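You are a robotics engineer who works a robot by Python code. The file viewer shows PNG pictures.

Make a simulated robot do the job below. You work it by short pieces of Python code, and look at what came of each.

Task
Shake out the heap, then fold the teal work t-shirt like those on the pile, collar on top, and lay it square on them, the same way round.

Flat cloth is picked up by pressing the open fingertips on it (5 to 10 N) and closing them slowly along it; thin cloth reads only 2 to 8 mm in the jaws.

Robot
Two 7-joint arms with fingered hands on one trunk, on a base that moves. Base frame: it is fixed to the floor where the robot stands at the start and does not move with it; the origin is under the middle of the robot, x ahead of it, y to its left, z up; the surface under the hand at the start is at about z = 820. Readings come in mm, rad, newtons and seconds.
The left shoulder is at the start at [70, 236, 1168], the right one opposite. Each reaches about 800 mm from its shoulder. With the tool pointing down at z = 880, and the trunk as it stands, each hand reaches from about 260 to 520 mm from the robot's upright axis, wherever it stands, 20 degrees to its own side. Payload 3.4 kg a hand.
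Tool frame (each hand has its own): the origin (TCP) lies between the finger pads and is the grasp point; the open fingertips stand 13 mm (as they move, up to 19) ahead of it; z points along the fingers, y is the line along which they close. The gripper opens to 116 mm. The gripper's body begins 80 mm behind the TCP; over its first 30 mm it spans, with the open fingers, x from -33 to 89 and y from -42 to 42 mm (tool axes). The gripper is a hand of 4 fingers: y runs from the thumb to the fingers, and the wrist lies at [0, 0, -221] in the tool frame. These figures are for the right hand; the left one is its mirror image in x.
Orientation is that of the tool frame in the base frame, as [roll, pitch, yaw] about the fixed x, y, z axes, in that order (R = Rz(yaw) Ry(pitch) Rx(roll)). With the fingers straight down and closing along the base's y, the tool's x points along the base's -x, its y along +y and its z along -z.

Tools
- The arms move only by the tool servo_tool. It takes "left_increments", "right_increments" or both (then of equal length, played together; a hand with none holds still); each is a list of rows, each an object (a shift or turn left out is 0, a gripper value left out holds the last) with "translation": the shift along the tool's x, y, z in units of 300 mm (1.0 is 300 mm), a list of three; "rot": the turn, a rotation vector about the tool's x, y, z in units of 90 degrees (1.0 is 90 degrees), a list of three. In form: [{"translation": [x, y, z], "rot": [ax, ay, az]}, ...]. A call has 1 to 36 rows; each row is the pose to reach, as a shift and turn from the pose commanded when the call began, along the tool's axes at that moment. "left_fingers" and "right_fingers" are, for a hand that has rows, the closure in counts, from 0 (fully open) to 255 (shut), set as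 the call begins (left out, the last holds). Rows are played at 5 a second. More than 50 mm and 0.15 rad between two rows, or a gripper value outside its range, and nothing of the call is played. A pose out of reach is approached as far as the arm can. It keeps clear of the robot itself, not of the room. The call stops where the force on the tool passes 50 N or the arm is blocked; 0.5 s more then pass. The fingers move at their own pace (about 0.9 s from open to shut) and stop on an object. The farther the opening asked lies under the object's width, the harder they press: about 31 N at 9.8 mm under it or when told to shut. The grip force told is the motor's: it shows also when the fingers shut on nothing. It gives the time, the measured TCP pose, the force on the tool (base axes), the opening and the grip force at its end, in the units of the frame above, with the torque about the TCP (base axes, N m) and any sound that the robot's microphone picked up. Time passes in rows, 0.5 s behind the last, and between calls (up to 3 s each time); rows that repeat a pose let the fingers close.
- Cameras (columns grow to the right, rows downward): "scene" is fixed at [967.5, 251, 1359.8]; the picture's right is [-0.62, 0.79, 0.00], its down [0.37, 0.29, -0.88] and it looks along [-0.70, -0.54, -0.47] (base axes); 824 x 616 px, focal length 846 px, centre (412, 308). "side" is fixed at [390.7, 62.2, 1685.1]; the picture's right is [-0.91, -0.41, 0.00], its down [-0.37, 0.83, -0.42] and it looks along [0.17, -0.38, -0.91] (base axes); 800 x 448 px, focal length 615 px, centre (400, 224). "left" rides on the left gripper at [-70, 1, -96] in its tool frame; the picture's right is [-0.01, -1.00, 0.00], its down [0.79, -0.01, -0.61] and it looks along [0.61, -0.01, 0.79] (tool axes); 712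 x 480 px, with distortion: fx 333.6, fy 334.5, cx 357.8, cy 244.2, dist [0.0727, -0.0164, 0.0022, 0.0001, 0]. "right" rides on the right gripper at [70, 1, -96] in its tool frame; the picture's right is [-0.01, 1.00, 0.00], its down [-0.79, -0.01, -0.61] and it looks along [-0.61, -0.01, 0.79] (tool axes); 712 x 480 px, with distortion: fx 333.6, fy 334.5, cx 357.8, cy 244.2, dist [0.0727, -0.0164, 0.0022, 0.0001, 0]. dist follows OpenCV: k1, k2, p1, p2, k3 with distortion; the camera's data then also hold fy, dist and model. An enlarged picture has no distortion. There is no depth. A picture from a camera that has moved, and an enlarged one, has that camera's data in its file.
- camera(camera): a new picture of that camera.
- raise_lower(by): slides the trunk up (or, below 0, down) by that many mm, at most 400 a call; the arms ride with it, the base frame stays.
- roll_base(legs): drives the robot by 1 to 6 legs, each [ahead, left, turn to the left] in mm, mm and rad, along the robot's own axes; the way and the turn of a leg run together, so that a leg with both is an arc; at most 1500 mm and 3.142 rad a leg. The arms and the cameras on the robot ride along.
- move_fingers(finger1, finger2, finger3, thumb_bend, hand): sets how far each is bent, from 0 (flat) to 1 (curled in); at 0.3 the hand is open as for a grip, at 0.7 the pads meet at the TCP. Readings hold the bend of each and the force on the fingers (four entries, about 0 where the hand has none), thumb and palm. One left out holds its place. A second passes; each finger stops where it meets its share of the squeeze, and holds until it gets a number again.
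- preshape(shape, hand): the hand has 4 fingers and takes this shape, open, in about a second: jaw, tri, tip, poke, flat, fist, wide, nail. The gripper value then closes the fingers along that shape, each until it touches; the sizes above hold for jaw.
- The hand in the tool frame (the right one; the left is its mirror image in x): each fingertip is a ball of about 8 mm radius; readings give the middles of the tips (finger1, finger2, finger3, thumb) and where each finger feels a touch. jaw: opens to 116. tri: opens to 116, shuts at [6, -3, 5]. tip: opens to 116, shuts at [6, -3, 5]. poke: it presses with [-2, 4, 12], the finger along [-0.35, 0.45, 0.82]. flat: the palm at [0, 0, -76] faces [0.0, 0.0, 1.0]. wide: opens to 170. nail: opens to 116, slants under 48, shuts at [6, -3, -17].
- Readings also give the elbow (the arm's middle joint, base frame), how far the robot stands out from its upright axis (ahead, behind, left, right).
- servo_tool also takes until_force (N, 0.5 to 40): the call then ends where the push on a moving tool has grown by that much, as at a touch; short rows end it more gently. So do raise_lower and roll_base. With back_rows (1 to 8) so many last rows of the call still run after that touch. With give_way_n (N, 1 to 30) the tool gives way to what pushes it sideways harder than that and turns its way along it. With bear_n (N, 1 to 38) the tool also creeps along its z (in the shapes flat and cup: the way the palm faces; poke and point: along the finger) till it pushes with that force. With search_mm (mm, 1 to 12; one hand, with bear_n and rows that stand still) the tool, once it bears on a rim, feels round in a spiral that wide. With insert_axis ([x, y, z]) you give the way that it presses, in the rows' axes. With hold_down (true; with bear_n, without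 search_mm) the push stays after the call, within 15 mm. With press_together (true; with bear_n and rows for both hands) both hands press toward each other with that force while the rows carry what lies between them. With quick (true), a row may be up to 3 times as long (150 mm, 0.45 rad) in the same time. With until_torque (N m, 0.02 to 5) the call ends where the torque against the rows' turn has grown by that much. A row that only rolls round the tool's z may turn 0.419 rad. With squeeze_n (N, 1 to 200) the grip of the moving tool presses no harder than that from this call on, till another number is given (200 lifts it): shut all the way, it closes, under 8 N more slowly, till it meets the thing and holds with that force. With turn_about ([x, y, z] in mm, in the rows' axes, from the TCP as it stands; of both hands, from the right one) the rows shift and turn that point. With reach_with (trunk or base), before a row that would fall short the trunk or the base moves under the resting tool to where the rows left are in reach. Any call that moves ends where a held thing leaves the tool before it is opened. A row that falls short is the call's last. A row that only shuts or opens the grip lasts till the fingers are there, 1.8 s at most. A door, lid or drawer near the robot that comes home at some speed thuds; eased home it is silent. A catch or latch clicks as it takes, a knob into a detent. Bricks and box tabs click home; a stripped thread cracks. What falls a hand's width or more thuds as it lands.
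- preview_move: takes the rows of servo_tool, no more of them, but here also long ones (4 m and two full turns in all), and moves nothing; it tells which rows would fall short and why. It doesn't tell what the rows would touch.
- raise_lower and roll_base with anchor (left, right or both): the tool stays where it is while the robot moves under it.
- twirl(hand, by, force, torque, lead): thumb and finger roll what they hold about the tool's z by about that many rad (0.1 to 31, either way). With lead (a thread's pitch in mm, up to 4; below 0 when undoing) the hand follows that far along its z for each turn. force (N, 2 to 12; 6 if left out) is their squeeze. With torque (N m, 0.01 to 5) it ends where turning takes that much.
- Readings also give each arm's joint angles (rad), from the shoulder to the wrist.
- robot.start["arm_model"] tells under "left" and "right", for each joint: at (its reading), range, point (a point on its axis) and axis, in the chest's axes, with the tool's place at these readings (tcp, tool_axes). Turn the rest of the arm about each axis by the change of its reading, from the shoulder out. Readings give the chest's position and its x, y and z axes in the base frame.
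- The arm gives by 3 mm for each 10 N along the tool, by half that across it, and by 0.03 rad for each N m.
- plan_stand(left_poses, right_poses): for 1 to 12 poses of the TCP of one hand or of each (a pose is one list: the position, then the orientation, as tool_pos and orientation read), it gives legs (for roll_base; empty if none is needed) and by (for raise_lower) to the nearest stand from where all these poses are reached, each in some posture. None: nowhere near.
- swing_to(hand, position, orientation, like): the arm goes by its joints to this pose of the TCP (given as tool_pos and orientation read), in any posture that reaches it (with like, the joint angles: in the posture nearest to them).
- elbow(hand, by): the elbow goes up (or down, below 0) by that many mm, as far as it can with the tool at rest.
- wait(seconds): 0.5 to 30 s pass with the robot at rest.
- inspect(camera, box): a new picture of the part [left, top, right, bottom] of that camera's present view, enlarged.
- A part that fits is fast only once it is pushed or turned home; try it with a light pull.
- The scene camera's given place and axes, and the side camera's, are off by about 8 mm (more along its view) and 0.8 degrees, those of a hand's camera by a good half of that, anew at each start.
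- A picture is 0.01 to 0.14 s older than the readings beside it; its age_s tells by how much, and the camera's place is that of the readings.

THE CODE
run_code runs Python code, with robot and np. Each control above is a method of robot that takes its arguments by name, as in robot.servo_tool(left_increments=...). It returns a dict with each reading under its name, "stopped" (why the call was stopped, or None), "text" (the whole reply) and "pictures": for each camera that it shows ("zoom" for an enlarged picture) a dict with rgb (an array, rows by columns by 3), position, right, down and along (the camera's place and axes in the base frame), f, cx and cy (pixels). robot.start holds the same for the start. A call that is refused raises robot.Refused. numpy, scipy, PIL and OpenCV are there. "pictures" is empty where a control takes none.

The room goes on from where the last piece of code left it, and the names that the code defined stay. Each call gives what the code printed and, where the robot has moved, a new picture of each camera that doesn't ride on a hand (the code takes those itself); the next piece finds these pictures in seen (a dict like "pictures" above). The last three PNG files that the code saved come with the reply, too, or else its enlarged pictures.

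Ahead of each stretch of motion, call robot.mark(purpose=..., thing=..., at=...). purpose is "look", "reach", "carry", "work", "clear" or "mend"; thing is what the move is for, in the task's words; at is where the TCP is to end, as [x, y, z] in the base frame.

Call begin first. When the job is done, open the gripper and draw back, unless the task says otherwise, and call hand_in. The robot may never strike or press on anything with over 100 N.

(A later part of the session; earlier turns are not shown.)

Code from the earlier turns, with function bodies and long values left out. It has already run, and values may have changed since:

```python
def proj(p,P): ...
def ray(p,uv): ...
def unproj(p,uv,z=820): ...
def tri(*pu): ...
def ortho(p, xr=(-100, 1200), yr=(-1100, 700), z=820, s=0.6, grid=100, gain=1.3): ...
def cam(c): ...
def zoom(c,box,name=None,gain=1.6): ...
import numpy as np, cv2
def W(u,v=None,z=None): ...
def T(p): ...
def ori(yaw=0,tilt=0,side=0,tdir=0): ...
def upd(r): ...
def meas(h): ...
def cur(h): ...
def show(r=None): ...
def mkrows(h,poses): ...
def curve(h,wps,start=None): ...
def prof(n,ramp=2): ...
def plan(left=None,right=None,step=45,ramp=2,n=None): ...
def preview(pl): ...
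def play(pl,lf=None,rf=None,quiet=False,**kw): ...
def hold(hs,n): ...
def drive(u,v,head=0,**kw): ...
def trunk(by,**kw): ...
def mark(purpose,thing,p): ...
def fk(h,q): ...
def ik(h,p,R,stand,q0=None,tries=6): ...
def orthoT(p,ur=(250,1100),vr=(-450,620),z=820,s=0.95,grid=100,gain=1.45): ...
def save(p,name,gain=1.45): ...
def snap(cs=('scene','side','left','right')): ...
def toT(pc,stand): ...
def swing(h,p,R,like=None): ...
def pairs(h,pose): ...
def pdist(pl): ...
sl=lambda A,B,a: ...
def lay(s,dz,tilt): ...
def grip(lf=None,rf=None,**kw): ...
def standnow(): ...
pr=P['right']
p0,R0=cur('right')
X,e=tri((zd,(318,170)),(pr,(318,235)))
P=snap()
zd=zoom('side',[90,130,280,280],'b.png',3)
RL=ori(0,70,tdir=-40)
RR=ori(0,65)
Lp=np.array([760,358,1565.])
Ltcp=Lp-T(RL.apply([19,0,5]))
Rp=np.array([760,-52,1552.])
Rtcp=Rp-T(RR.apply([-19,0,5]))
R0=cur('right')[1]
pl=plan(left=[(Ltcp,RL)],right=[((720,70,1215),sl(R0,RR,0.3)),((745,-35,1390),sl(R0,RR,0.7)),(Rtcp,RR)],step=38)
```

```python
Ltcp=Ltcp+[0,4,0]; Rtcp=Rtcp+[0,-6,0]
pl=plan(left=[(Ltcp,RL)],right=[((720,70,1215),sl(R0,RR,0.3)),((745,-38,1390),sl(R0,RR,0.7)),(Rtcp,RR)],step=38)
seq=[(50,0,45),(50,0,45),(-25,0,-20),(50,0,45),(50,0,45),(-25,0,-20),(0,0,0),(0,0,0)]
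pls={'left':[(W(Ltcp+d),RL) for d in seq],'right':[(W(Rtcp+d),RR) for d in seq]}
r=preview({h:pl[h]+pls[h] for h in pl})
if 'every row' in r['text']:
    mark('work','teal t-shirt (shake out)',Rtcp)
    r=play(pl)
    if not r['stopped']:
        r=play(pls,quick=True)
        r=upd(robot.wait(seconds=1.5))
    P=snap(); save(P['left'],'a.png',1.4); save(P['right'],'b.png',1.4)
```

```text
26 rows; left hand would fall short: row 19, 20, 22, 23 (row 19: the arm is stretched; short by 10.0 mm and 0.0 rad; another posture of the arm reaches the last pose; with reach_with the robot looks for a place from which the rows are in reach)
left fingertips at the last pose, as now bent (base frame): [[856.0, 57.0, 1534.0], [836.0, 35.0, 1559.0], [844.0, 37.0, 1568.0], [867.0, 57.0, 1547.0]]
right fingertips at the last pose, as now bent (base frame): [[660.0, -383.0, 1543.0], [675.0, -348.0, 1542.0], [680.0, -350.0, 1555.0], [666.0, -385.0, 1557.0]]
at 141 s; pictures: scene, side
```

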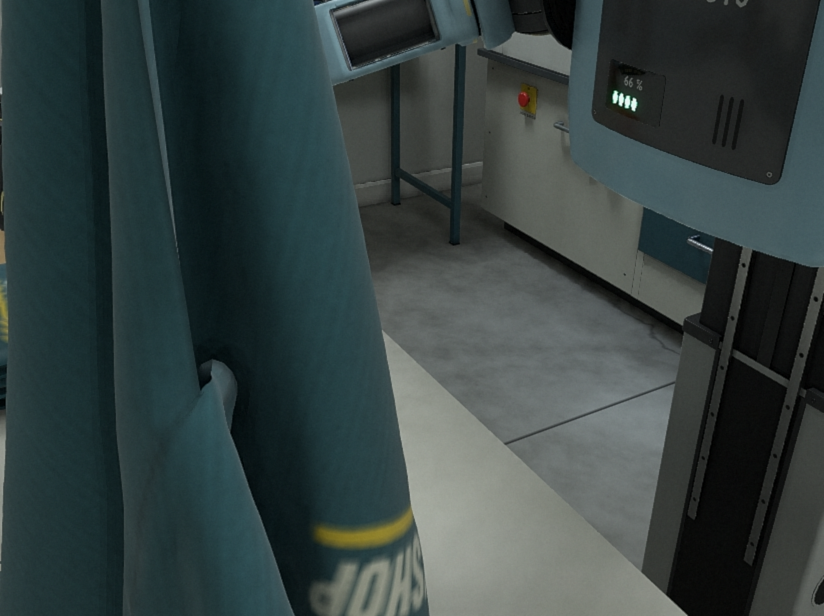

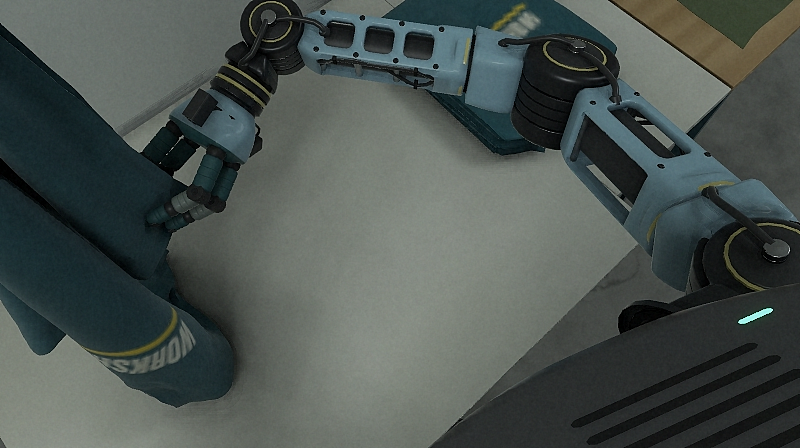

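```python
Ltcp=Ltcp+[-60,0,0]; Rtcp=Rtcp+[-60,0,0]
pl=plan(left=[(Ltcp,RL)],right=[((705,70,1215),sl(R0,RR,0.3)),((700,-38,1390),sl(R0,RR,0.7)),(Rtcp,RR)],step=38)
pls={'left':[(W(Ltcp+d),RL) for d in seq],'right':[(W(Rtcp+d),RR) for d in seq]}
print(pdist(pl)); r=preview({h:pl[h]+pls[h] for h in pl})
if 'every row' in r['text']:
    mark('work','teal t-shirt (shake out)',Rtcp)
    r=play(pl)
    if not r['stopped']:
        r=play(pls,quick=True)
        r=upd(robot.wait(seconds=1.5))
    P=snap(); save(P['left'],'a.png',1.4); save(P['right'],'b.png',1.4)
```

```text
[407, 401, 395, 390, 386, 383, 381, 380, 380, 381, 383, 386, 390, 395, 402, 410, 416, 420]
26 rows; every row is in reach
left fingertips at the last pose, as now bent (base frame): [[801.0, 80.0, 1534.0], [781.0, 59.0, 1559.0], [789.0, 60.0, 1568.0], [811.0, 80.0, 1547.0]]
right fingertips at the last pose, as now bent (base frame): [[605.0, -359.0, 1543.0], [620.0, -325.0, 1542.0], [625.0, -327.0, 1555.0], [611.0, -362.0, 1557.0]]
t 145.1 stop None base [187. 158.] 0.5 chest z 1258.8
  left [ 702.5  379.6 1554.8] z [ 0.72 -0.6  -0.34] y [-0.62 -0.33 -0.72] F [ 1.9 -3.1 -1.8] w 0.0 g 31.4 ff [0.0, 0.1, 0.0, 0.0, 0.0, 0.0] 
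     q [ 2.24  0.94 -1.2   1.36 -1.2   1.29  0.68] elb [ 389.  597. 1380.]
  right [ 695.4  -75.1 1554.4] z [ 0.9  -0.   -0.43] y [-0.43 -0.   -0.9 ] F [ 2.4 10.7  3.9] w 0.0 g 31.5 ff [0.0, 0.1, 0.0, 0.0, 0.0, 0.0] 
     q [ 2.38  0.78 -1.26  1.53 -1.81  1.65  0.71] elb [ 401. -253. 1419.]
t 147.9 stop None base [187. 158.] 0.5 chest z 1257.7
  left [ 700.   379.8 1555.8] z [ 0.72 -0.61 -0.34] y [-0.61 -0.32 -0.72] F [ 1.7 -2.1 -1.9] w 0.0 g 31.0 ff [0.0, 0.0, 0.1, 0.1, 0.0, 0.0] 
     q [ 2.25  0.94 -1.21  1.35 -1.19  1.29  0.68] elb [ 388.  597. 1380.]
  right [ 693.3  -74.7 1554.9] z [ 0.9  -0.   -0.43] y [-0.43 -0.   -0.9 ] F [2.4 8.4 4.1] w 0.0 g 31.6 ff [0.0, 0.0, 0.0, 0.0, 0.1, 0.0] 
     q [ 2.38  0.78 -1.26  1.53 -1.81  1.64  0.71] elb [ 401. -253. 1418.]
at 150 s; pictures: scene, side, a.png, b.png
```

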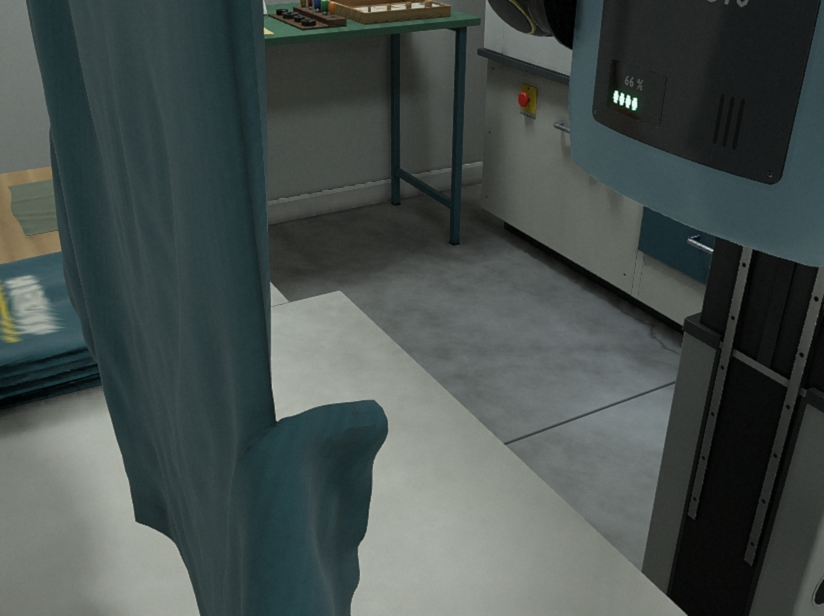

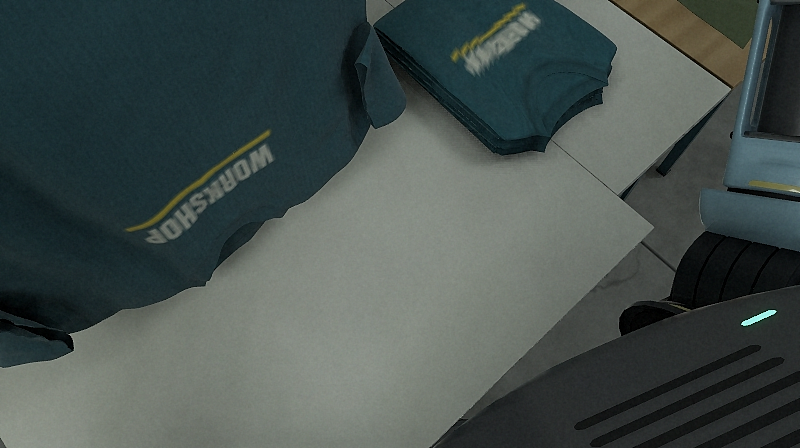

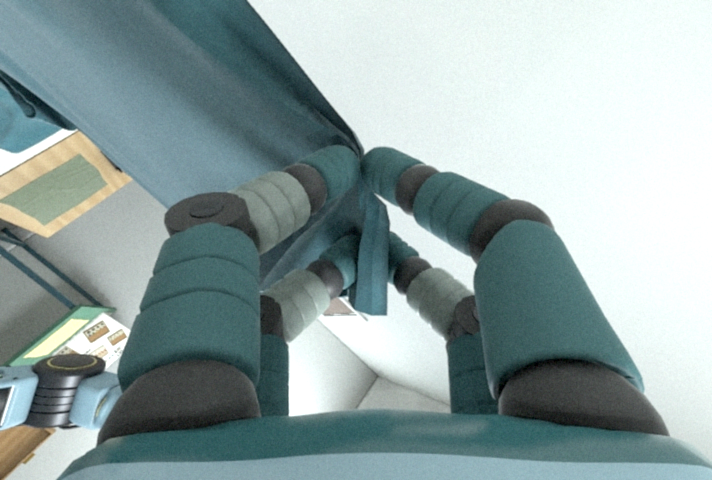

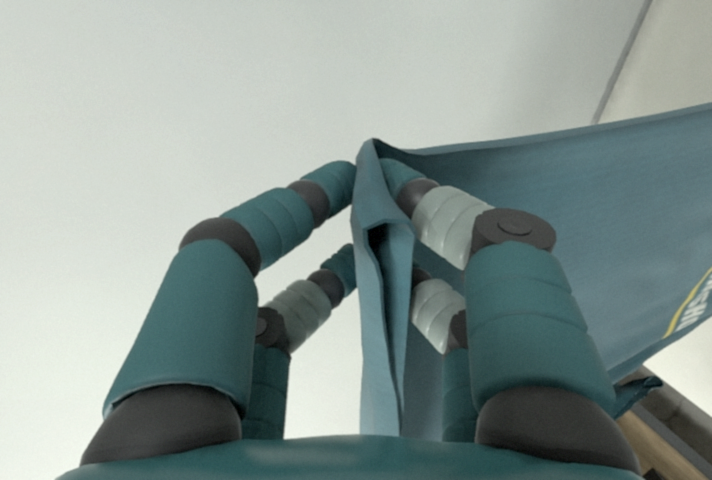

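```python
zd1=zoom('side',[0,270,170,400],'a.png',3)
zd2=zoom('side',[320,0,450,150],'b.png',3)
zs=zoom('scene',[110,370,420,616],'c.png',2.6)
for n,uv in {'N1':(285,215),'N2':(207,286),'S_r':(350,165)}.items(): print(n,[T(unproj(P['side'],uv,z)).round() for z in(880,910,940)])
```

```text
N1 [array([731.,  72., 880.]), array([716.,  77., 910.]), array([701.,  83., 940.])]
N2 [array([718., 218., 880.]), array([704., 218., 910.]), array([689., 218., 940.])]
S_r [array([730., -51., 880.]), array([715., -42., 910.]), array([701., -32., 940.])]
at 152 s; pictures: a.png, b.png, c.png
```

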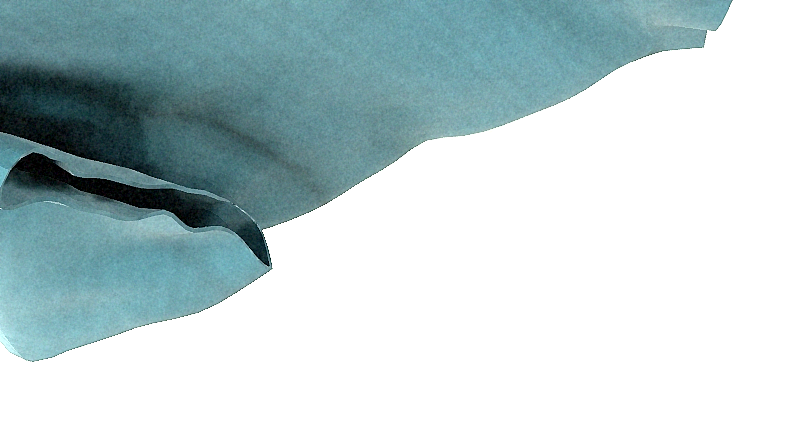

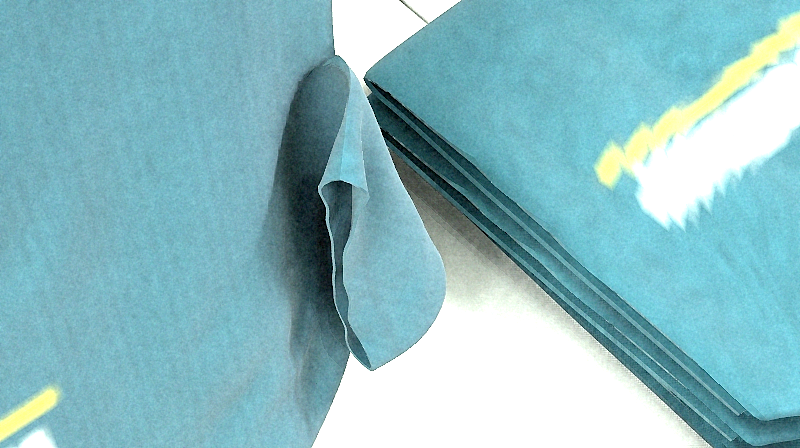

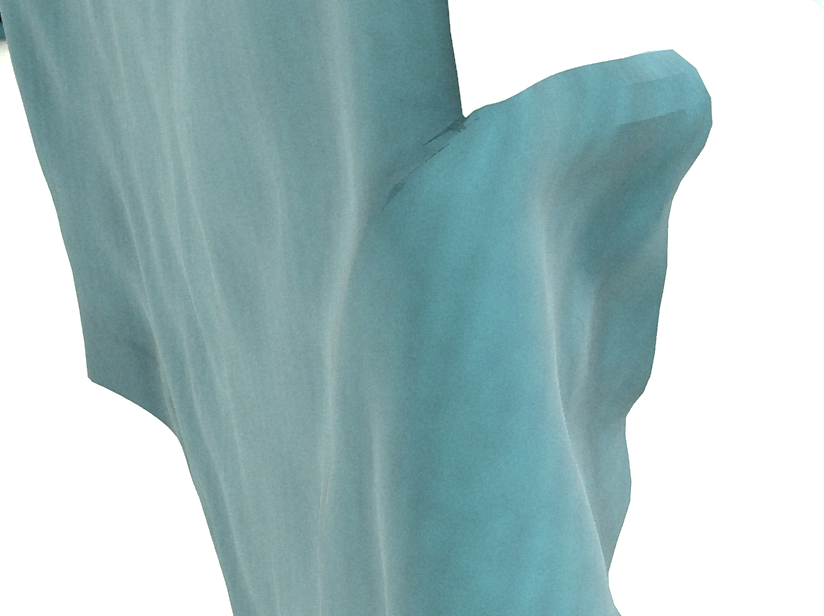

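```python
X,e=tri((P['side'],(285,215)),(P['scene'],(136,520))); print('N1',T(X).round(),e)
st2=(255,150,0,1258)
for u in(990,1010):
    print(ik('left',(u,372,1500),ori(0,88,tdir=-20),st2,tries=1),ik('right',(u,-77,1495),ori(0,88),st2,tries=1))
```

```text
N1 [728.  71. 904.] [9.8, 9.8]
(np.float64(0.0), array([ 1.98,  0.68, -1.41,  1.09, -1.67,  0.57,  0.53])) (np.float64(0.0), array([ 1.98,  0.62, -1.42,  1.22, -2.38,  0.83,  0.85]))
(np.float64(0.0), array([ 1.97,  0.6 , -1.4 ,  0.94, -1.58,  0.55,  0.4 ])) (np.float64(0.0), array([ 1.98,  0.56, -1.43,  1.09, -2.36,  0.77,  0.81]))
at 152 s; pictures: none, as the robot has not moved
```

```python
mark('carry','teal t-shirt',(770,-75,1240))
r=drive(255,150,0)
def hemhold(u,z,RL,RR,vc=143,D=418):
    Lp=np.array([u,vc+D/2+9,z+6.]); Rp=np.array([u,vc-D/2+9,z-6.])
    return (Lp-T(RL.apply([19,0,5])),RL),(Rp-T(RR.apply([-19,0,5])),RR)
ws=[hemhold(1005,1515,ori(0,86,tdir=-22),ori(0,86)),hemhold(1008,1470,ori(0,86,tdir=-22),ori(0,86)),hemhold(945,1405,ori(-5,82,tdir=-26),ori(0,82)),hemhold(765,1240,ori(-15,75,tdir=-30),ori(0,72))]
pl1=plan(left=[ws[0][0]],right=[ws[0][1]],step=28,ramp=4)
cl=curve('left',[w[0] for w in ws[1:]],start=pl1['left'][-1]); cr=curve('right',[w[1] for w in ws[1:]],start=pl1['right'][-1])
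pr_=prof(18,3); pl2={'left':[cl[0](a) for a in pr_],'right':[cr[0](a) for a in pr_]}
pl={h:pl1[h]+pl2[h] for h in pl1}
print(pdist(pl)); r=preview(pl)
```

```text
t 154.4 stop None base [251. 147.] -0.1 chest z 1257.7
  left [ 769.4  367.3 1555.7] z [ 0.72 -0.61 -0.34] y [-0.62 -0.32 -0.72] F [ 1.8 -1.7 -2.2] w 0.0 g 30.8 ff [0.1, 0.1, 0.1, 0.1, 0.1, 0.1] 
     q [ 2.24  0.94 -1.21  1.35 -1.19  1.29  0.68] elb [ 459.  587. 1380.]
  right [ 759.7  -87.1 1554.6] z [ 0.9  -0.01 -0.43] y [-0.43  0.   -0.9 ] F [2.1 8.9 4.3] w 0.0 g 30.7 ff [0.0, 0.0, 0.1, 0.0, 0.1, 0.0] 
     q [ 2.38  0.78 -1.26  1.53 -1.81  1.64  0.71] elb [ 465. -262. 1418.]
[418, 418, 418, 418, 418, 418, 418, 418, 418, 418, 418, 418, 418, 418, 418, 418, 418, 418, 418, 418, 418, 418, 418, 418, 418, 418, 418, 418, 418, 418, 418]
31 rows; right hand would fall short: row 31 (row 31: joint 4 at its end (1 is at the shoulder); short by 4.0 mm and 0.0 rad; the last pose is in reach with the trunk moved by -50.0 mm; with reach_with the robot looks for a place from which the rows are in reach)
left fingertips at the last pose, as now bent (base frame): [[871.0, 56.0, 1227.0], [844.0, 32.0, 1241.0], [850.0, 30.0, 1253.0], [876.0, 55.0, 1241.0]]
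right fingertips at the last pose, as now bent (base frame): [[668.0, -386.0, 1224.0], [683.0, -352.0, 1222.0], [685.0, -352.0, 1235.0], [672.0, -387.0, 1238.0]]
at 155 s; pictures: scene, side
```

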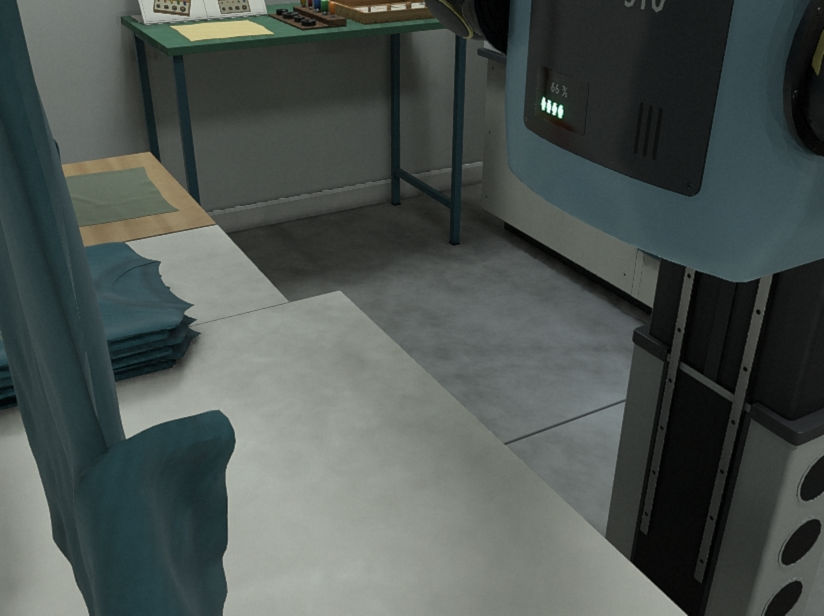

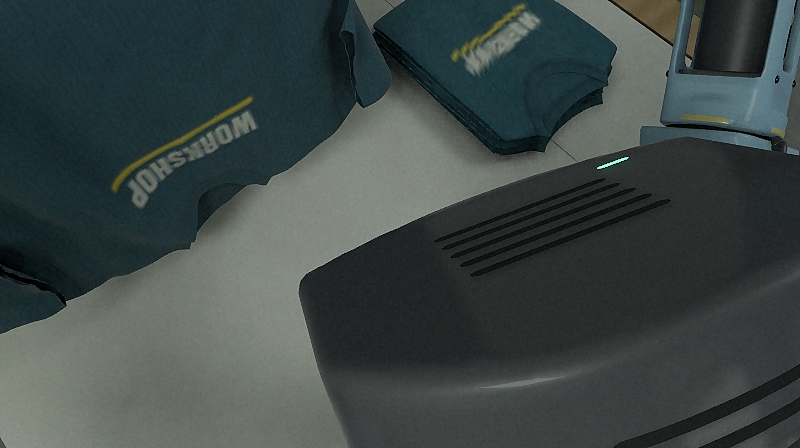

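```python
ws[-1]=hemhold(775,1250,ori(-15,72,tdir=-30),ori(0,62))
cl=curve('left',[w[0] for w in ws[1:]],start=pl1['left'][-1]); cr=curve('right',[w[1] for w in ws[1:]],start=pl1['right'][-1])
pl2={'left':[cl[0](a) for a in pr_],'right':[cr[0](a) for a in pr_]}
pl={h:pl1[h]+pl2[h] for h in pl1}
r=preview(pl)
print(ik('left',*ws[-1][0],(30,147,0,1258),tries=1),ik('right',*ws[-1][1],(30,147,0,1258),tries=1))
if 'every row' in r['text']:
    r=play(pl)
    if not r['stopped']: r=drive(40,147,0,anchor='both')
    P=snap(); save(P['left'],'a.png',1.4); save(P['right'],'b.png',1.4)
```

```text
31 rows; every row is in reach
left fingertips at the last pose, as now bent (base frame): [[879.0, 53.0, 1237.0], [853.0, 29.0, 1251.0], [860.0, 26.0, 1263.0], [885.0, 51.0, 1251.0]]
right fingertips at the last pose, as now bent (base frame): [[675.0, -390.0, 1235.0], [690.0, -355.0, 1232.0], [694.0, -356.0, 1245.0], [682.0, -392.0, 1248.0]]
(np.float64(0.0), array([ 1.57,  0.82, -1.36,  1.2 , -1.36,  0.54, -0.04])) (np.float64(0.0), array([ 1.74,  0.7 , -1.54,  1.37, -2.24,  0.93,  0.89]))
t 164.5 stop None base [251. 147.] -0.1 chest z 1257.1
  left [ 781.3  379.5 1252.8] z [ 0.83 -0.48 -0.3 ] y [-0.39 -0.08 -0.92] F [ 2.4 -1.6 -0.9] w 0.0 g 31.3 ff [0.0, 0.1, 0.0, 0.0, 0.1, 0.0] 
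     q [ 1.67  1.57 -1.44  2.26 -1.78  0.52  0.63] elb [ 351.  656. 1264.]
  right [ 773.1  -75.2 1245.9] z [ 0.89  0.   -0.46] y [-0.46  0.   -0.89] F [3.1 9.  4.4] w 0.0 g 31.2 ff [0.1, 0.0, 0.0, 0.0, 0.0, 0.0] 
     q [ 1.83  1.24 -1.48  2.38 -2.27  1.31  1.23] elb [ 434. -339. 1290.]
t 169.5 stop None base [ 42. 146.] 0.2 chest z 1258.0
  left [ 782.4  378.4 1251.2] z [ 0.82 -0.48 -0.31] y [-0.39 -0.08 -0.92] F [ 1.7 -1.1 -1.9] w 0.0 g 30.8 ff [0.0, 0.1, 0.0, 0.1, 0.0, 0.1] 
     q [ 1.61  0.87 -1.42  1.27 -1.34  0.5  -0.  ] elb [ 308.  573. 1270.]
  right [ 773.7  -76.  1244.7] z [ 0.88  0.   -0.47] y [-0.47  0.   -0.88] F [3.  9.  3.9] w 0.0 g 31.0 ff [0.1, 0.0, 0.0, 0.0, 0.0, 0.1] 
     q [ 1.75  0.74 -1.54  1.45 -2.26  0.96  0.93] elb [ 331. -254. 1298.]
at 170 s; pictures: scene, side, a.png, b.png
```

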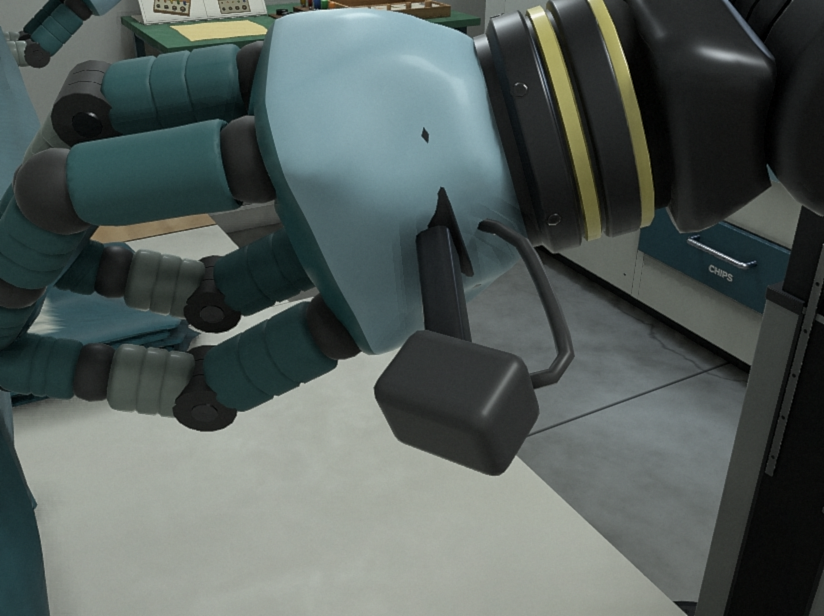

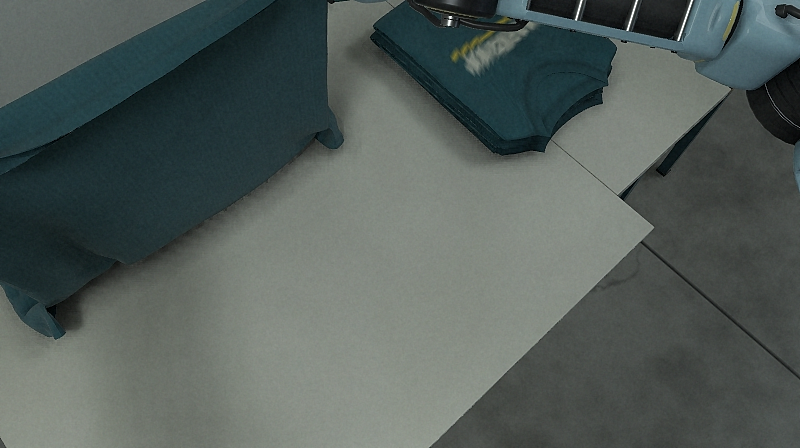

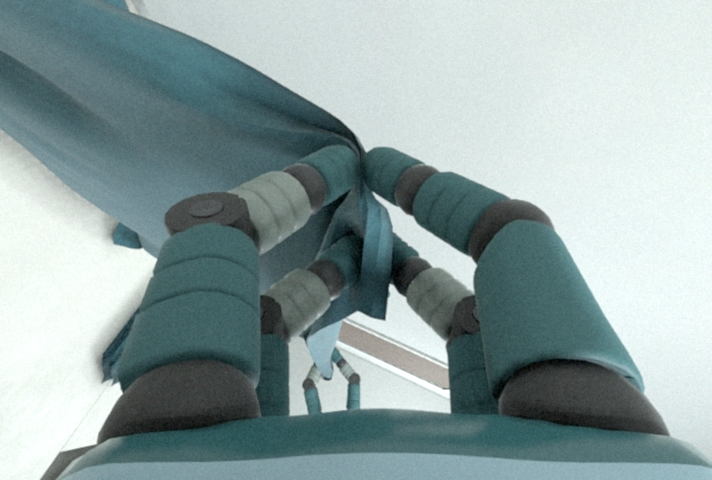

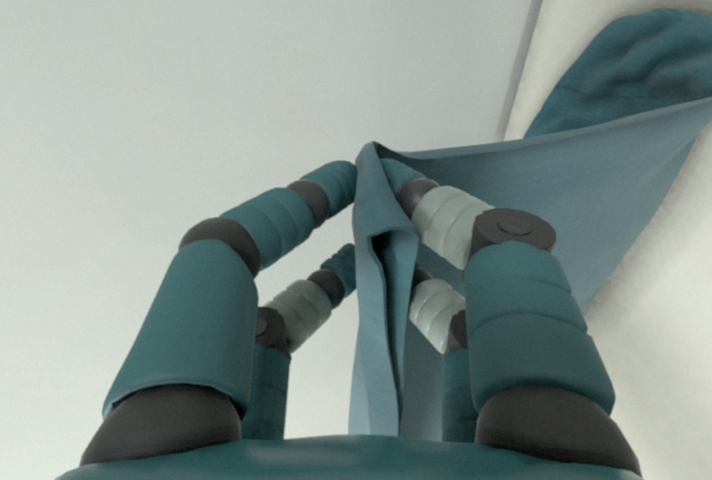

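```python
def hem2(u,z,RL,RR,du,dz,vc=143,D=416):
    Lp=np.array([u-du,vc+D/2+9,z+dz]); Rp=np.array([u+du,vc-D/2+9,z-dz])
    return (Lp-T(RL.apply([19,0,5])),RL),(Rp-T(RR.apply([-19,0,5])),RR)
ws=[hem2(545,1030,ori(-35,52,tdir=-50),ori(0,48),2,6),hem2(400,900,ori(-60,38,tdir=-70),ori(0,42),5,4),hem2(356,848,ori(-75,32,tdir=-82),ori(0,42),7,2)]
print([w[0] for w in ws[-1]])
pl=plan(left=[w[0] for w in ws],right=[w[1] for w in ws],step=30,ramp=3)
print(pdist(pl)); r=preview(pl)
if 'every row' in r['text']:
    mark('carry','teal t-shirt',ws[-1][1][0])
    r=play(pl)
    P=snap(); orthoT(P['side']).save('a.png'); save(P['left'],'b.png',1.4); save(P['right'],'c.png',1.4)
```

```text
[array([367.03280584, 367.19294935, 853.01320314]), array([359.65434697, -75.        , 849.71572413])]
[416, 416, 416, 416, 416, 416, 416, 416, 416, 416, 416, 416, 416, 416, 416, 416, 417, 416, 416, 416, 416, 416, 416]
23 rows; right hand would fall short: row 16, 17, 18, 19, 20, 21, 22, 23 (row 16: joint 5 at its end (1 is at the shoulder); short by 25.0 mm and 0.017 rad; another posture of the arm reaches the last pose; with reach_with the robot looks for a place from which the rows are in reach)
left fingertips at the last pose, as now bent (base frame): [[500.0, 197.0, 843.0], [462.0, 198.0, 849.0], [460.0, 187.0, 854.0], [497.0, 184.0, 851.0]]
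right fingertips at the last pose, as now bent (base frame): [[292.0, -226.0, 839.0], [306.0, -190.0, 837.0], [314.0, -194.0, 847.0], [303.0, -229.0, 849.0]]
at 170 s; pictures: scene, side
```

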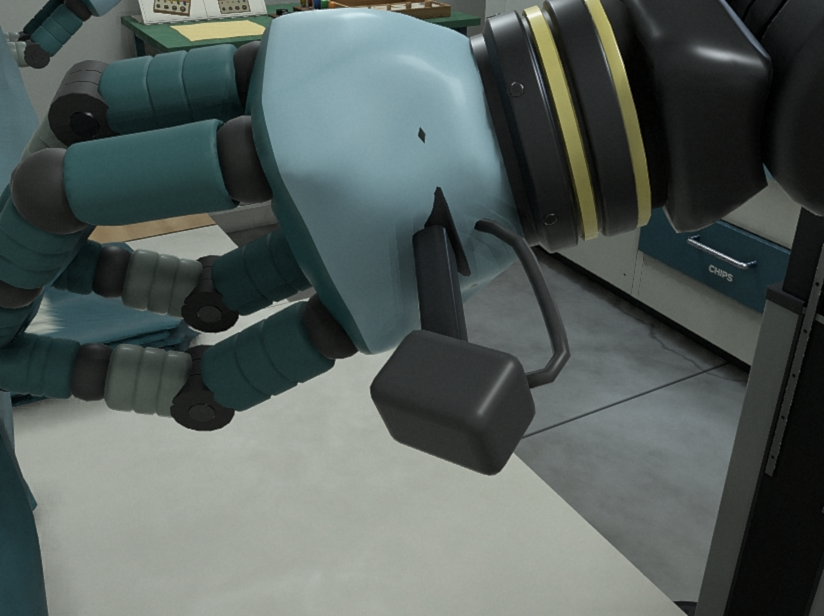

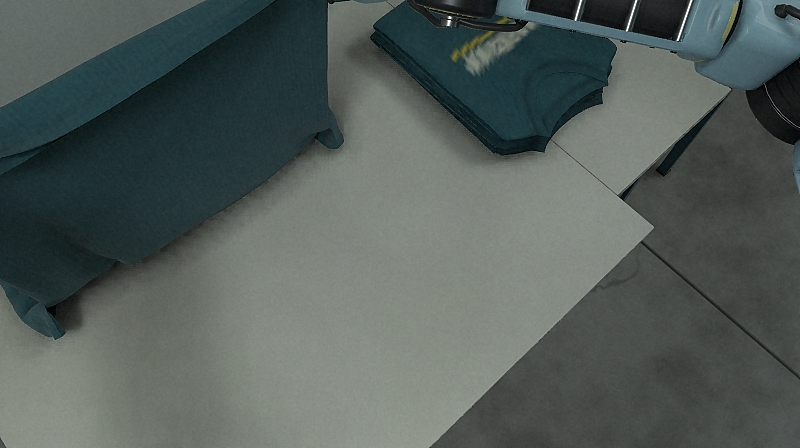

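```python
ws=[hem2(545,1030,ori(-35,52,tdir=-50),ori(0,32),2,6),hem2(400,900,ori(-60,38,tdir=-70),ori(0,22),5,4),hem2(356,846,ori(-75,32,tdir=-82),ori(0,22),7,2)]
pl=plan(left=[w[0] for w in ws],right=[w[1] for w in ws],step=30,ramp=3)
print(pdist(pl)); r=preview(pl)
if 'every row' in r['text']:
    mark('carry','teal t-shirt',ws[-1][1][0])
    r=play(pl)
    P=snap(); orthoT(P['side']).save('a.png'); save(P['left'],'b.png',1.4); save(P['right'],'c.png',1.4)
```

```text
[416, 416, 416, 416, 416, 416, 416, 416, 416, 416, 416, 416, 416, 416, 416, 416, 416, 416, 416, 416, 416, 416, 416]
23 rows; every row is in reach
left fingertips at the last pose, as now bent (base frame): [[500.0, 197.0, 841.0], [462.0, 198.0, 847.0], [460.0, 187.0, 852.0], [497.0, 184.0, 849.0]]
right fingertips at the last pose, as now bent (base frame): [[290.0, -225.0, 839.0], [304.0, -189.0, 838.0], [314.0, -194.0, 844.0], [303.0, -229.0, 845.0]]
t 175.8 stop None base [ 42. 146.] 0.2 chest z 1257.9
  left [365.9 366.8 852.2] z [ 0.07 -0.52 -0.85] y [-0.24  0.82 -0.52] F [3.9 2.9 0.4] w 0.0 g 31.3 ff [0.0, 0.0, 0.0, 0.0, 0.1, 0.0] 
     q [ 0.95  1.43 -1.7   2.1  -1.53  0.6  -0.88] elb [ 163.  648. 1217.]
  right [360.1 -74.5 849. ] z [ 0.37 -0.   -0.93] y [-0.93  0.   -0.37] F [3.3 4.1 2. ] w 0.0 g 31.1 ff [0.1, 0.0, 0.0, 0.0, 0.0, 0.0] 
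     q [ 1.13  1.22 -2.04  2.41 -2.81  1.13  1.6 ] elb [ 215. -338. 1196.]
at 176 s; pictures: scene, side, a.png, b.png, c.png
```

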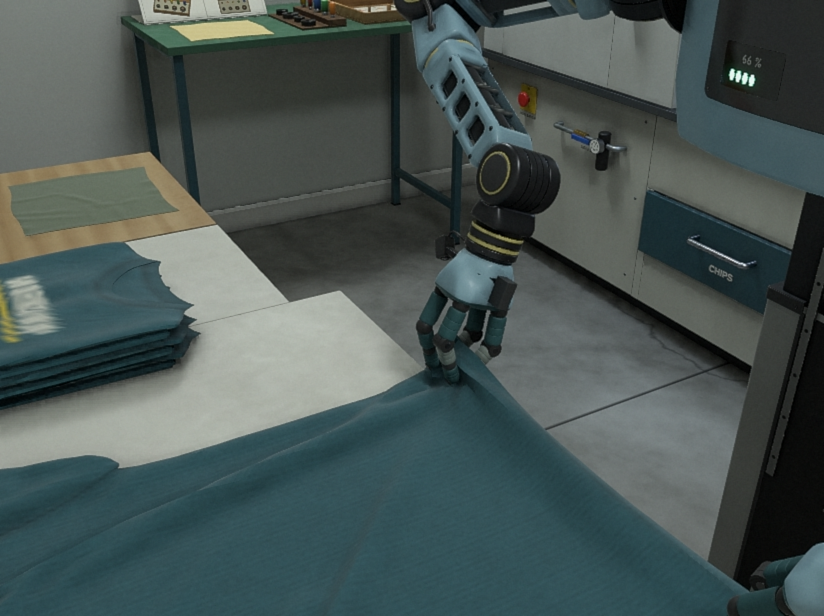

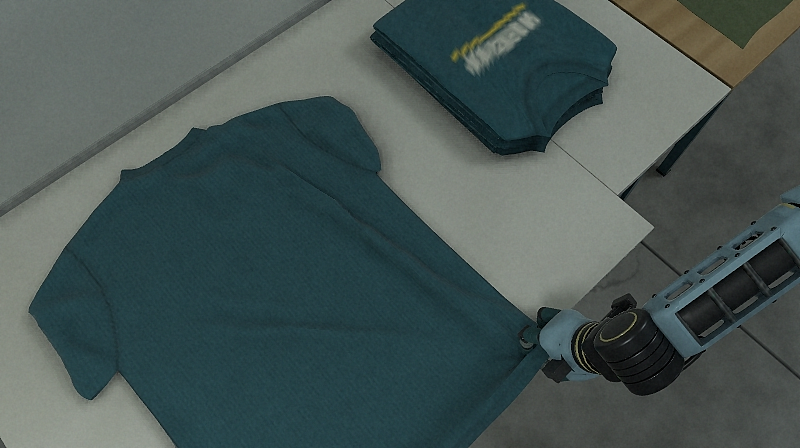

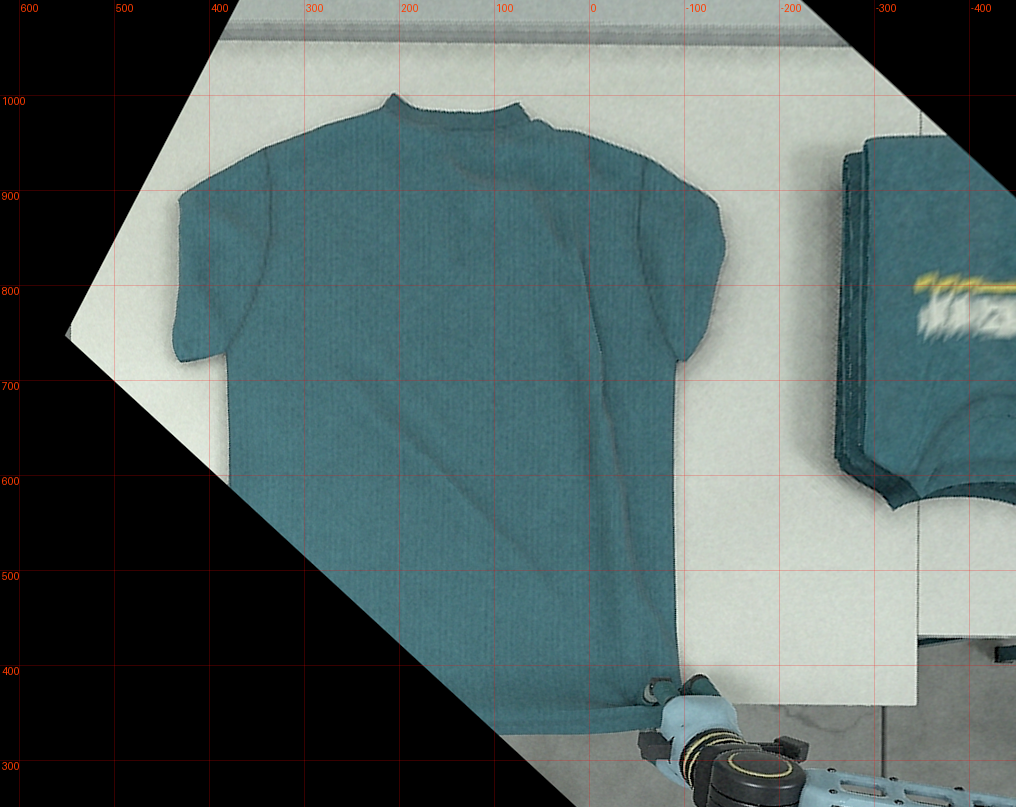

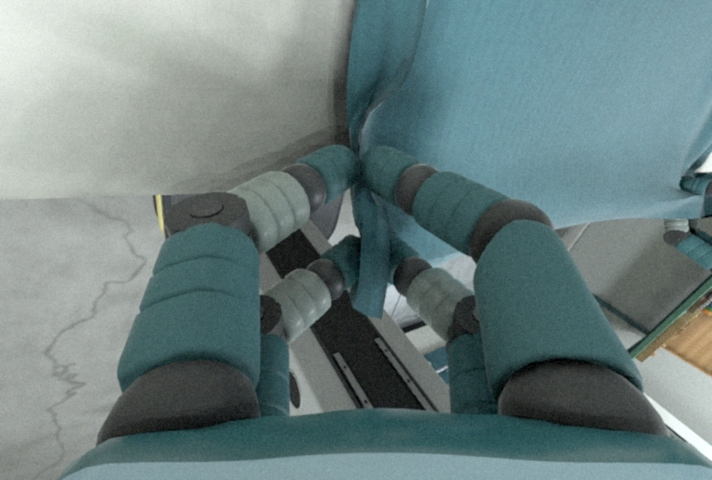

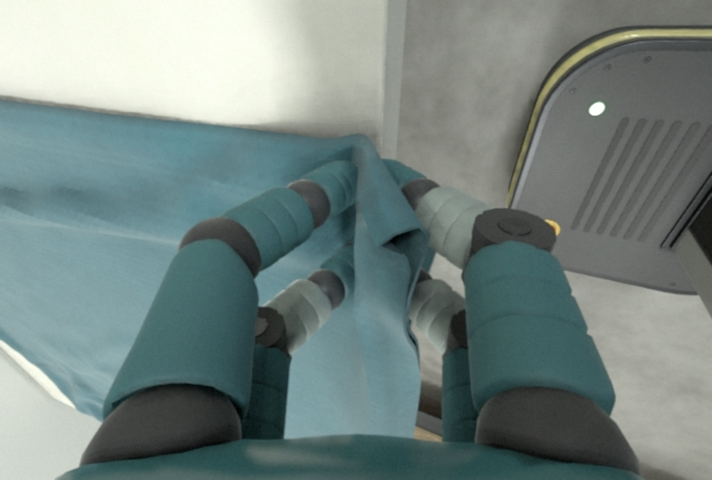

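```python
mark('clear','teal t-shirt',(320,-70,900))
r=play(hold(['left','right'],6),lf=150,rf=150)
P=snap(); save(P['left'],'b.png',1.4); save(P['right'],'c.png',1.4)
```

```text
t 179.0 stop None base [ 42. 146.] 0.2 chest z 1257.9
  left [366.6 366.5 851.7] z [ 0.07 -0.52 -0.85] y [-0.24  0.82 -0.52] F [3.5 3.7 0.5] w 48.5 g 0.1 ff [0.0, 0.0, 0.0, 0.0, 0.0, 0.0] 
     q [ 0.95  1.43 -1.7   2.1  -1.53  0.6  -0.87] elb [ 163.  648. 1216.]
  right [360.1 -74.7 849.1] z [ 0.37 -0.   -0.93] y [-0.93  0.   -0.37] F [2.5 3.1 2.7] w 48.6 g 0.1 ff [0.0, 0.0, 0.1, 0.0, 0.0, 0.1] 
     q [ 1.13  1.22 -2.04  2.41 -2.81  1.13  1.59] elb [ 215. -338. 1196.]
at 179 s; pictures: scene, side, b.png, c.png
```

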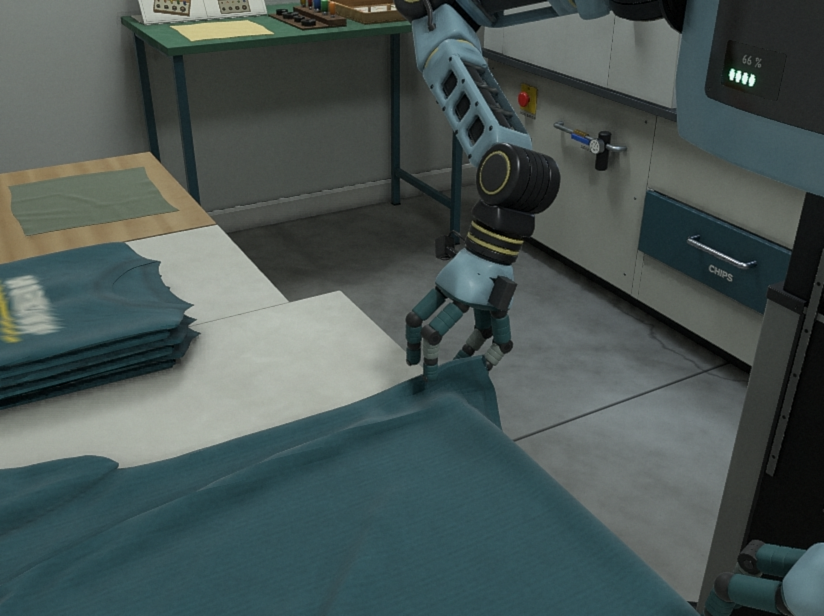

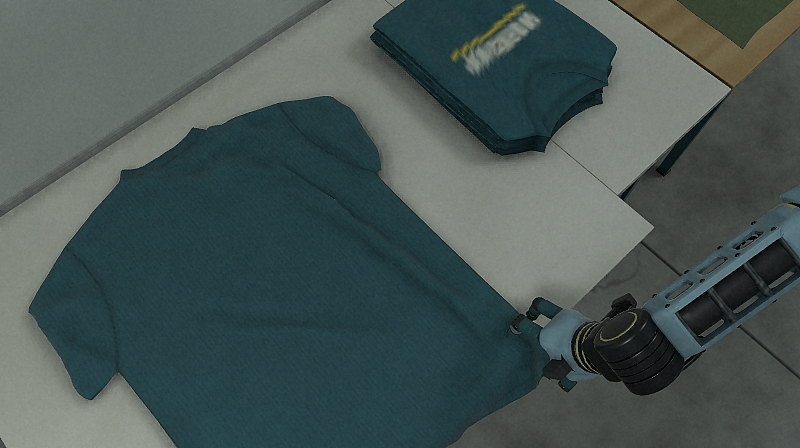

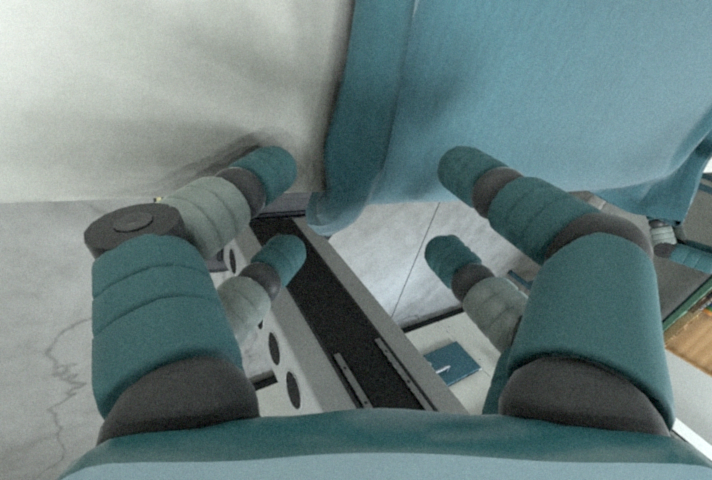

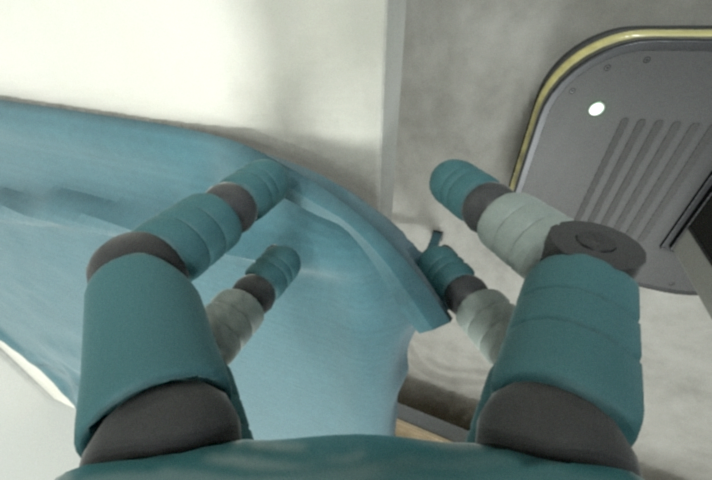

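```python
def clear_trunk(h,q,stand):
    a,b,pts=fk(h,q); wr=pts[5]; camside=(-1 if h=='left' else 1)
    P_=[wr,a+b@[camside*120,0,-105],a+b@[0,0,-100],(pts[3]+wr)/2]; rad=[60,30,60,50]; m=1e9
    for p,r_ in zip(P_,rad):
        d1=np.linalg.norm(np.maximum(np.abs(p-[0,0,0])-[125,165,165],0))
        d2=np.linalg.norm(np.maximum(np.abs(p-[-90,0,-600])-[85,115,500],0))
        m=min(m,min(d1,d2)-r_)
    return m
def evalstand(stand,Lp,Rp,ql,qr):
    out=[];worst=1e9
    for h,ps,q0 in(('left',Lp,ql),('right',Rp,qr)):
        for p,R in ps:
            e,q=ik(h,p,R,stand,q0=q0,tries=1); q0=q
            _,_,pts=fk(h,q); ext=np.linalg.norm(pts[5]-pts[1])
            c=clear_trunk(h,q,stand); m=min(555-ext,ext-245,c-10) if e<1.5 else -50-e
            worst=min(worst,m); out.append((h[0],int(ext),int(c),e))
    return worst,out
Lp=[((862,420,835),ori(-90,0)),((862,280,965),ori(-90,10)),((862,135,845),ori(-90,20))]
Rp=[((393,368,835),ori(-90,0)),((393,280,915),ori(-90,0)),((393,195,845),ori(-90,12,tdir=90))]
res=[]
for hd in(-25,-35,-45):
  for u in(160,190,220):
    for v in(280,320,360):
      for cz in(1170,1230):
        w,o=evalstand((u,v,hd,cz),Lp,Rp,[1.5,0.5,-1.8,1.2,-1.5,1.2,-0.3],[1.4,0.6,-1.8,1.9,-1.8,1.3,1.9]); res.append((round(w),(u,v,hd,cz),o))
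res.sort(key=lambda t:-t[0])
for t in res[:8]: print(t)
```

```text
(-33, (160, 320, -35, 1230), [('l', 538, 340, np.float64(0.0)), ('l', 510, 314, np.float64(0.0)), ('l', 577, 303, np.float64(0.0)), ('r', 451, -23, np.float64(0.0)), ('r', 374, 14, np.float64(0.0)), ('r', 356, 95, np.float64(0.0))])
(-35, (190, 360, -35, 1230), [('l', 516, 323, np.float64(0.0)), ('l', 500, 301, np.float64(0.0)), ('l', 579, 295, np.float64(0.7)), ('r', 406, -24, np.float64(0.0)), ('r', 330, 14, np.float64(0.0)), ('r', 326, 95, np.float64(0.0))])
(-37, (160, 360, -45, 1170), [('l', 500, 345, np.float64(0.0)), ('l', 488, 317, np.float64(0.0)), ('l', 546, 314, np.float64(0.0)), ('r', 428, -26, np.float64(0.0)), ('r', 374, -22, np.float64(0.0)), ('r', 365, 73, np.float64(0.0))])
(-37, (160, 360, -45, 1230), [('l', 516, 345, np.float64(0.0)), ('l', 489, 317, np.float64(0.0)), ('l', 562, 312, np.float64(0.0)), ('r', 447, -26, np.float64(0.0)), ('r', 385, 16, np.float64(0.0)), ('r', 387, 114, np.float64(0.0))])
(-40, (160, 320, -35, 1170), [('l', 522, 342, np.float64(0.0)), ('l', 507, 313, np.float64(0.0)), ('l', 561, 309, np.float64(0.0)), ('r', 432, -24, np.float64(0.0)), ('r', 365, -30, np.float64(0.0)), ('r', 333, 45, np.float64(0.0))])
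(-40, (190, 360, -35, 1170), [('l', 500, 323, np.float64(0.0)), ('l', 498, 300, np.float64(0.0)), ('l', 565, 303, np.float64(0.0)), ('r', 385, -26, np.float64(0.0)), ('r', 318, -30, np.float64(0.0)), ('r', 299, 43, np.float64(0.0))])
(-47, (190, 280, -35, 1230), [('l', 507, 332, np.float64(0.0)), ('l', 468, 298, np.float64(0.0)), ('l', 531, 287, np.float64(0.0)), ('r', 458, -37, np.float64(0.0)), ('r', 374, -23, np.float64(0.0)), ('r', 340, 51, np.float64(0.0))])
(-54, (160, 320, -45, 1230), [('l', 514, 351, np.float64(0.0)), ('l', 475, 317, np.float64(0.0)), ('l', 538, 305, np.float64(0.0)), ('r', 463, -33, np.float64(4.2)), ('r', 400, 5, np.float64(0.0)), ('r', 389, 81, np.float64(0.0))])
at 179 s; pictures: none, as the robot has not moved
```

```python
Lp=[((862,420,835),ori(-90,0)),((862,280,965),ori(-90,12)),((862,135,848),ori(-90,25))]
Rp=[((393,368,835),ori(90,0)),((393,280,915),ori(90,0)),((393,195,845),ori(90,10,tdir=90))]
res=[]
for hd in(-20,-30,-40):
  for u in(130,155,180):
    for v in(230,270,310):
      for cz in(1130,1190,1250):
        w,o=evalstand((u,v,hd,cz),Lp,Rp,[1.5,0.5,-1.8,1.2,-1.5,1.2,-0.3],[1.4,0.6,-1.8,1.9,-1.8,1.3,-1.0]); res.append((round(w),(u,v,hd,cz),[(a,b,c,float(d)) for a,b,c,d in o]))
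res.sort(key=lambda t:-t[0])
for t in res[:10]: print(t)
```

```text
(-20, (155, 310, -30, 1190), [('l', 546, 342, 0.0), ('l', 520, 312, 0.0), ('l', 572, 302, 0.0), ('r', 438, -9, 0.0), ('r', 363, 33, 0.0), ('r', 330, 95, 0.0)])
(-22, (155, 310, -30, 1130), [('l', 535, 343, 0.0), ('l', 523, 311, 0.0), ('l', 560, 305, 0.0), ('r', 422, -11, 0.0), ('r', 358, 33, 0.0), ('r', 311, 82, 0.0)])
(-24, (155, 270, -20, 1130), [('l', 565, 344, 0.0), ('l', 549, 313, 0.0), ('l', 578, 300, 0.0), ('r', 430, 2, 0.0), ('r', 356, 28, 0.0), ('r', 291, 69, 0.0)])
(-25, (130, 310, -30, 1130), [('l', 559, 355, 0.0), ('l', 546, 325, 0.0), ('l', 579, 313, 0.1), ('r', 439, 10, 0.0), ('r', 380, 54, 0.0), ('r', 335, 107, 0.0)])
(-25, (155, 310, -40, 1250), [('l', 536, 348, 0.0), ('l', 488, 314, 0.0), ('l', 550, 296, 0.0), ('r', 477, -14, 1.0), ('r', 402, 13, 0.0), ('r', 389, 74, 0.0)])
(-29, (180, 270, -20, 1190), [('l', 553, 331, 0.0), ('l', 523, 300, 0.0), ('l', 570, 289, 0.0), ('r', 432, -19, 0.0), ('r', 344, 9, 0.0), ('r', 291, 51, 0.0)])
(-29, (180, 310, -30, 1250), [('l', 540, 328, 0.0), ('l', 503, 300, 0.0), ('l', 571, 287, 0.0), ('r', 443, -18, 0.0), ('r', 358, 11, 0.0), ('r', 337, 75, 0.0)])
(-31, (180, 270, -30, 1250), [('l', 538, 334, 0.0), ('l', 488, 299, 0.0), ('l', 548, 282, 0.0), ('r', 472, -20, 0.0), ('r', 383, -7, 0.0), ('r', 349, 54, 0.0)])
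(-32, (180, 270, -20, 1130), [('l', 541, 333, 0.0), ('l', 525, 298, 0.0), ('l', 558, 293, 0.0), ('r', 416, -21, 0.0), ('r', 340, 7, 0.0), ('r', 269, 44, 0.0)])
(-39, (180, 310, -40, 1250), [('l', 512, 337, 0.0), ('l', 465, 300, 0.0), ('l', 532, 286, 0.0), ('r', 460, -29, 0.0), ('r', 380, -6, 0.0), ('r', 367, 74, 0.0)])
at 179 s; pictures: none, as the robot has not moved
```

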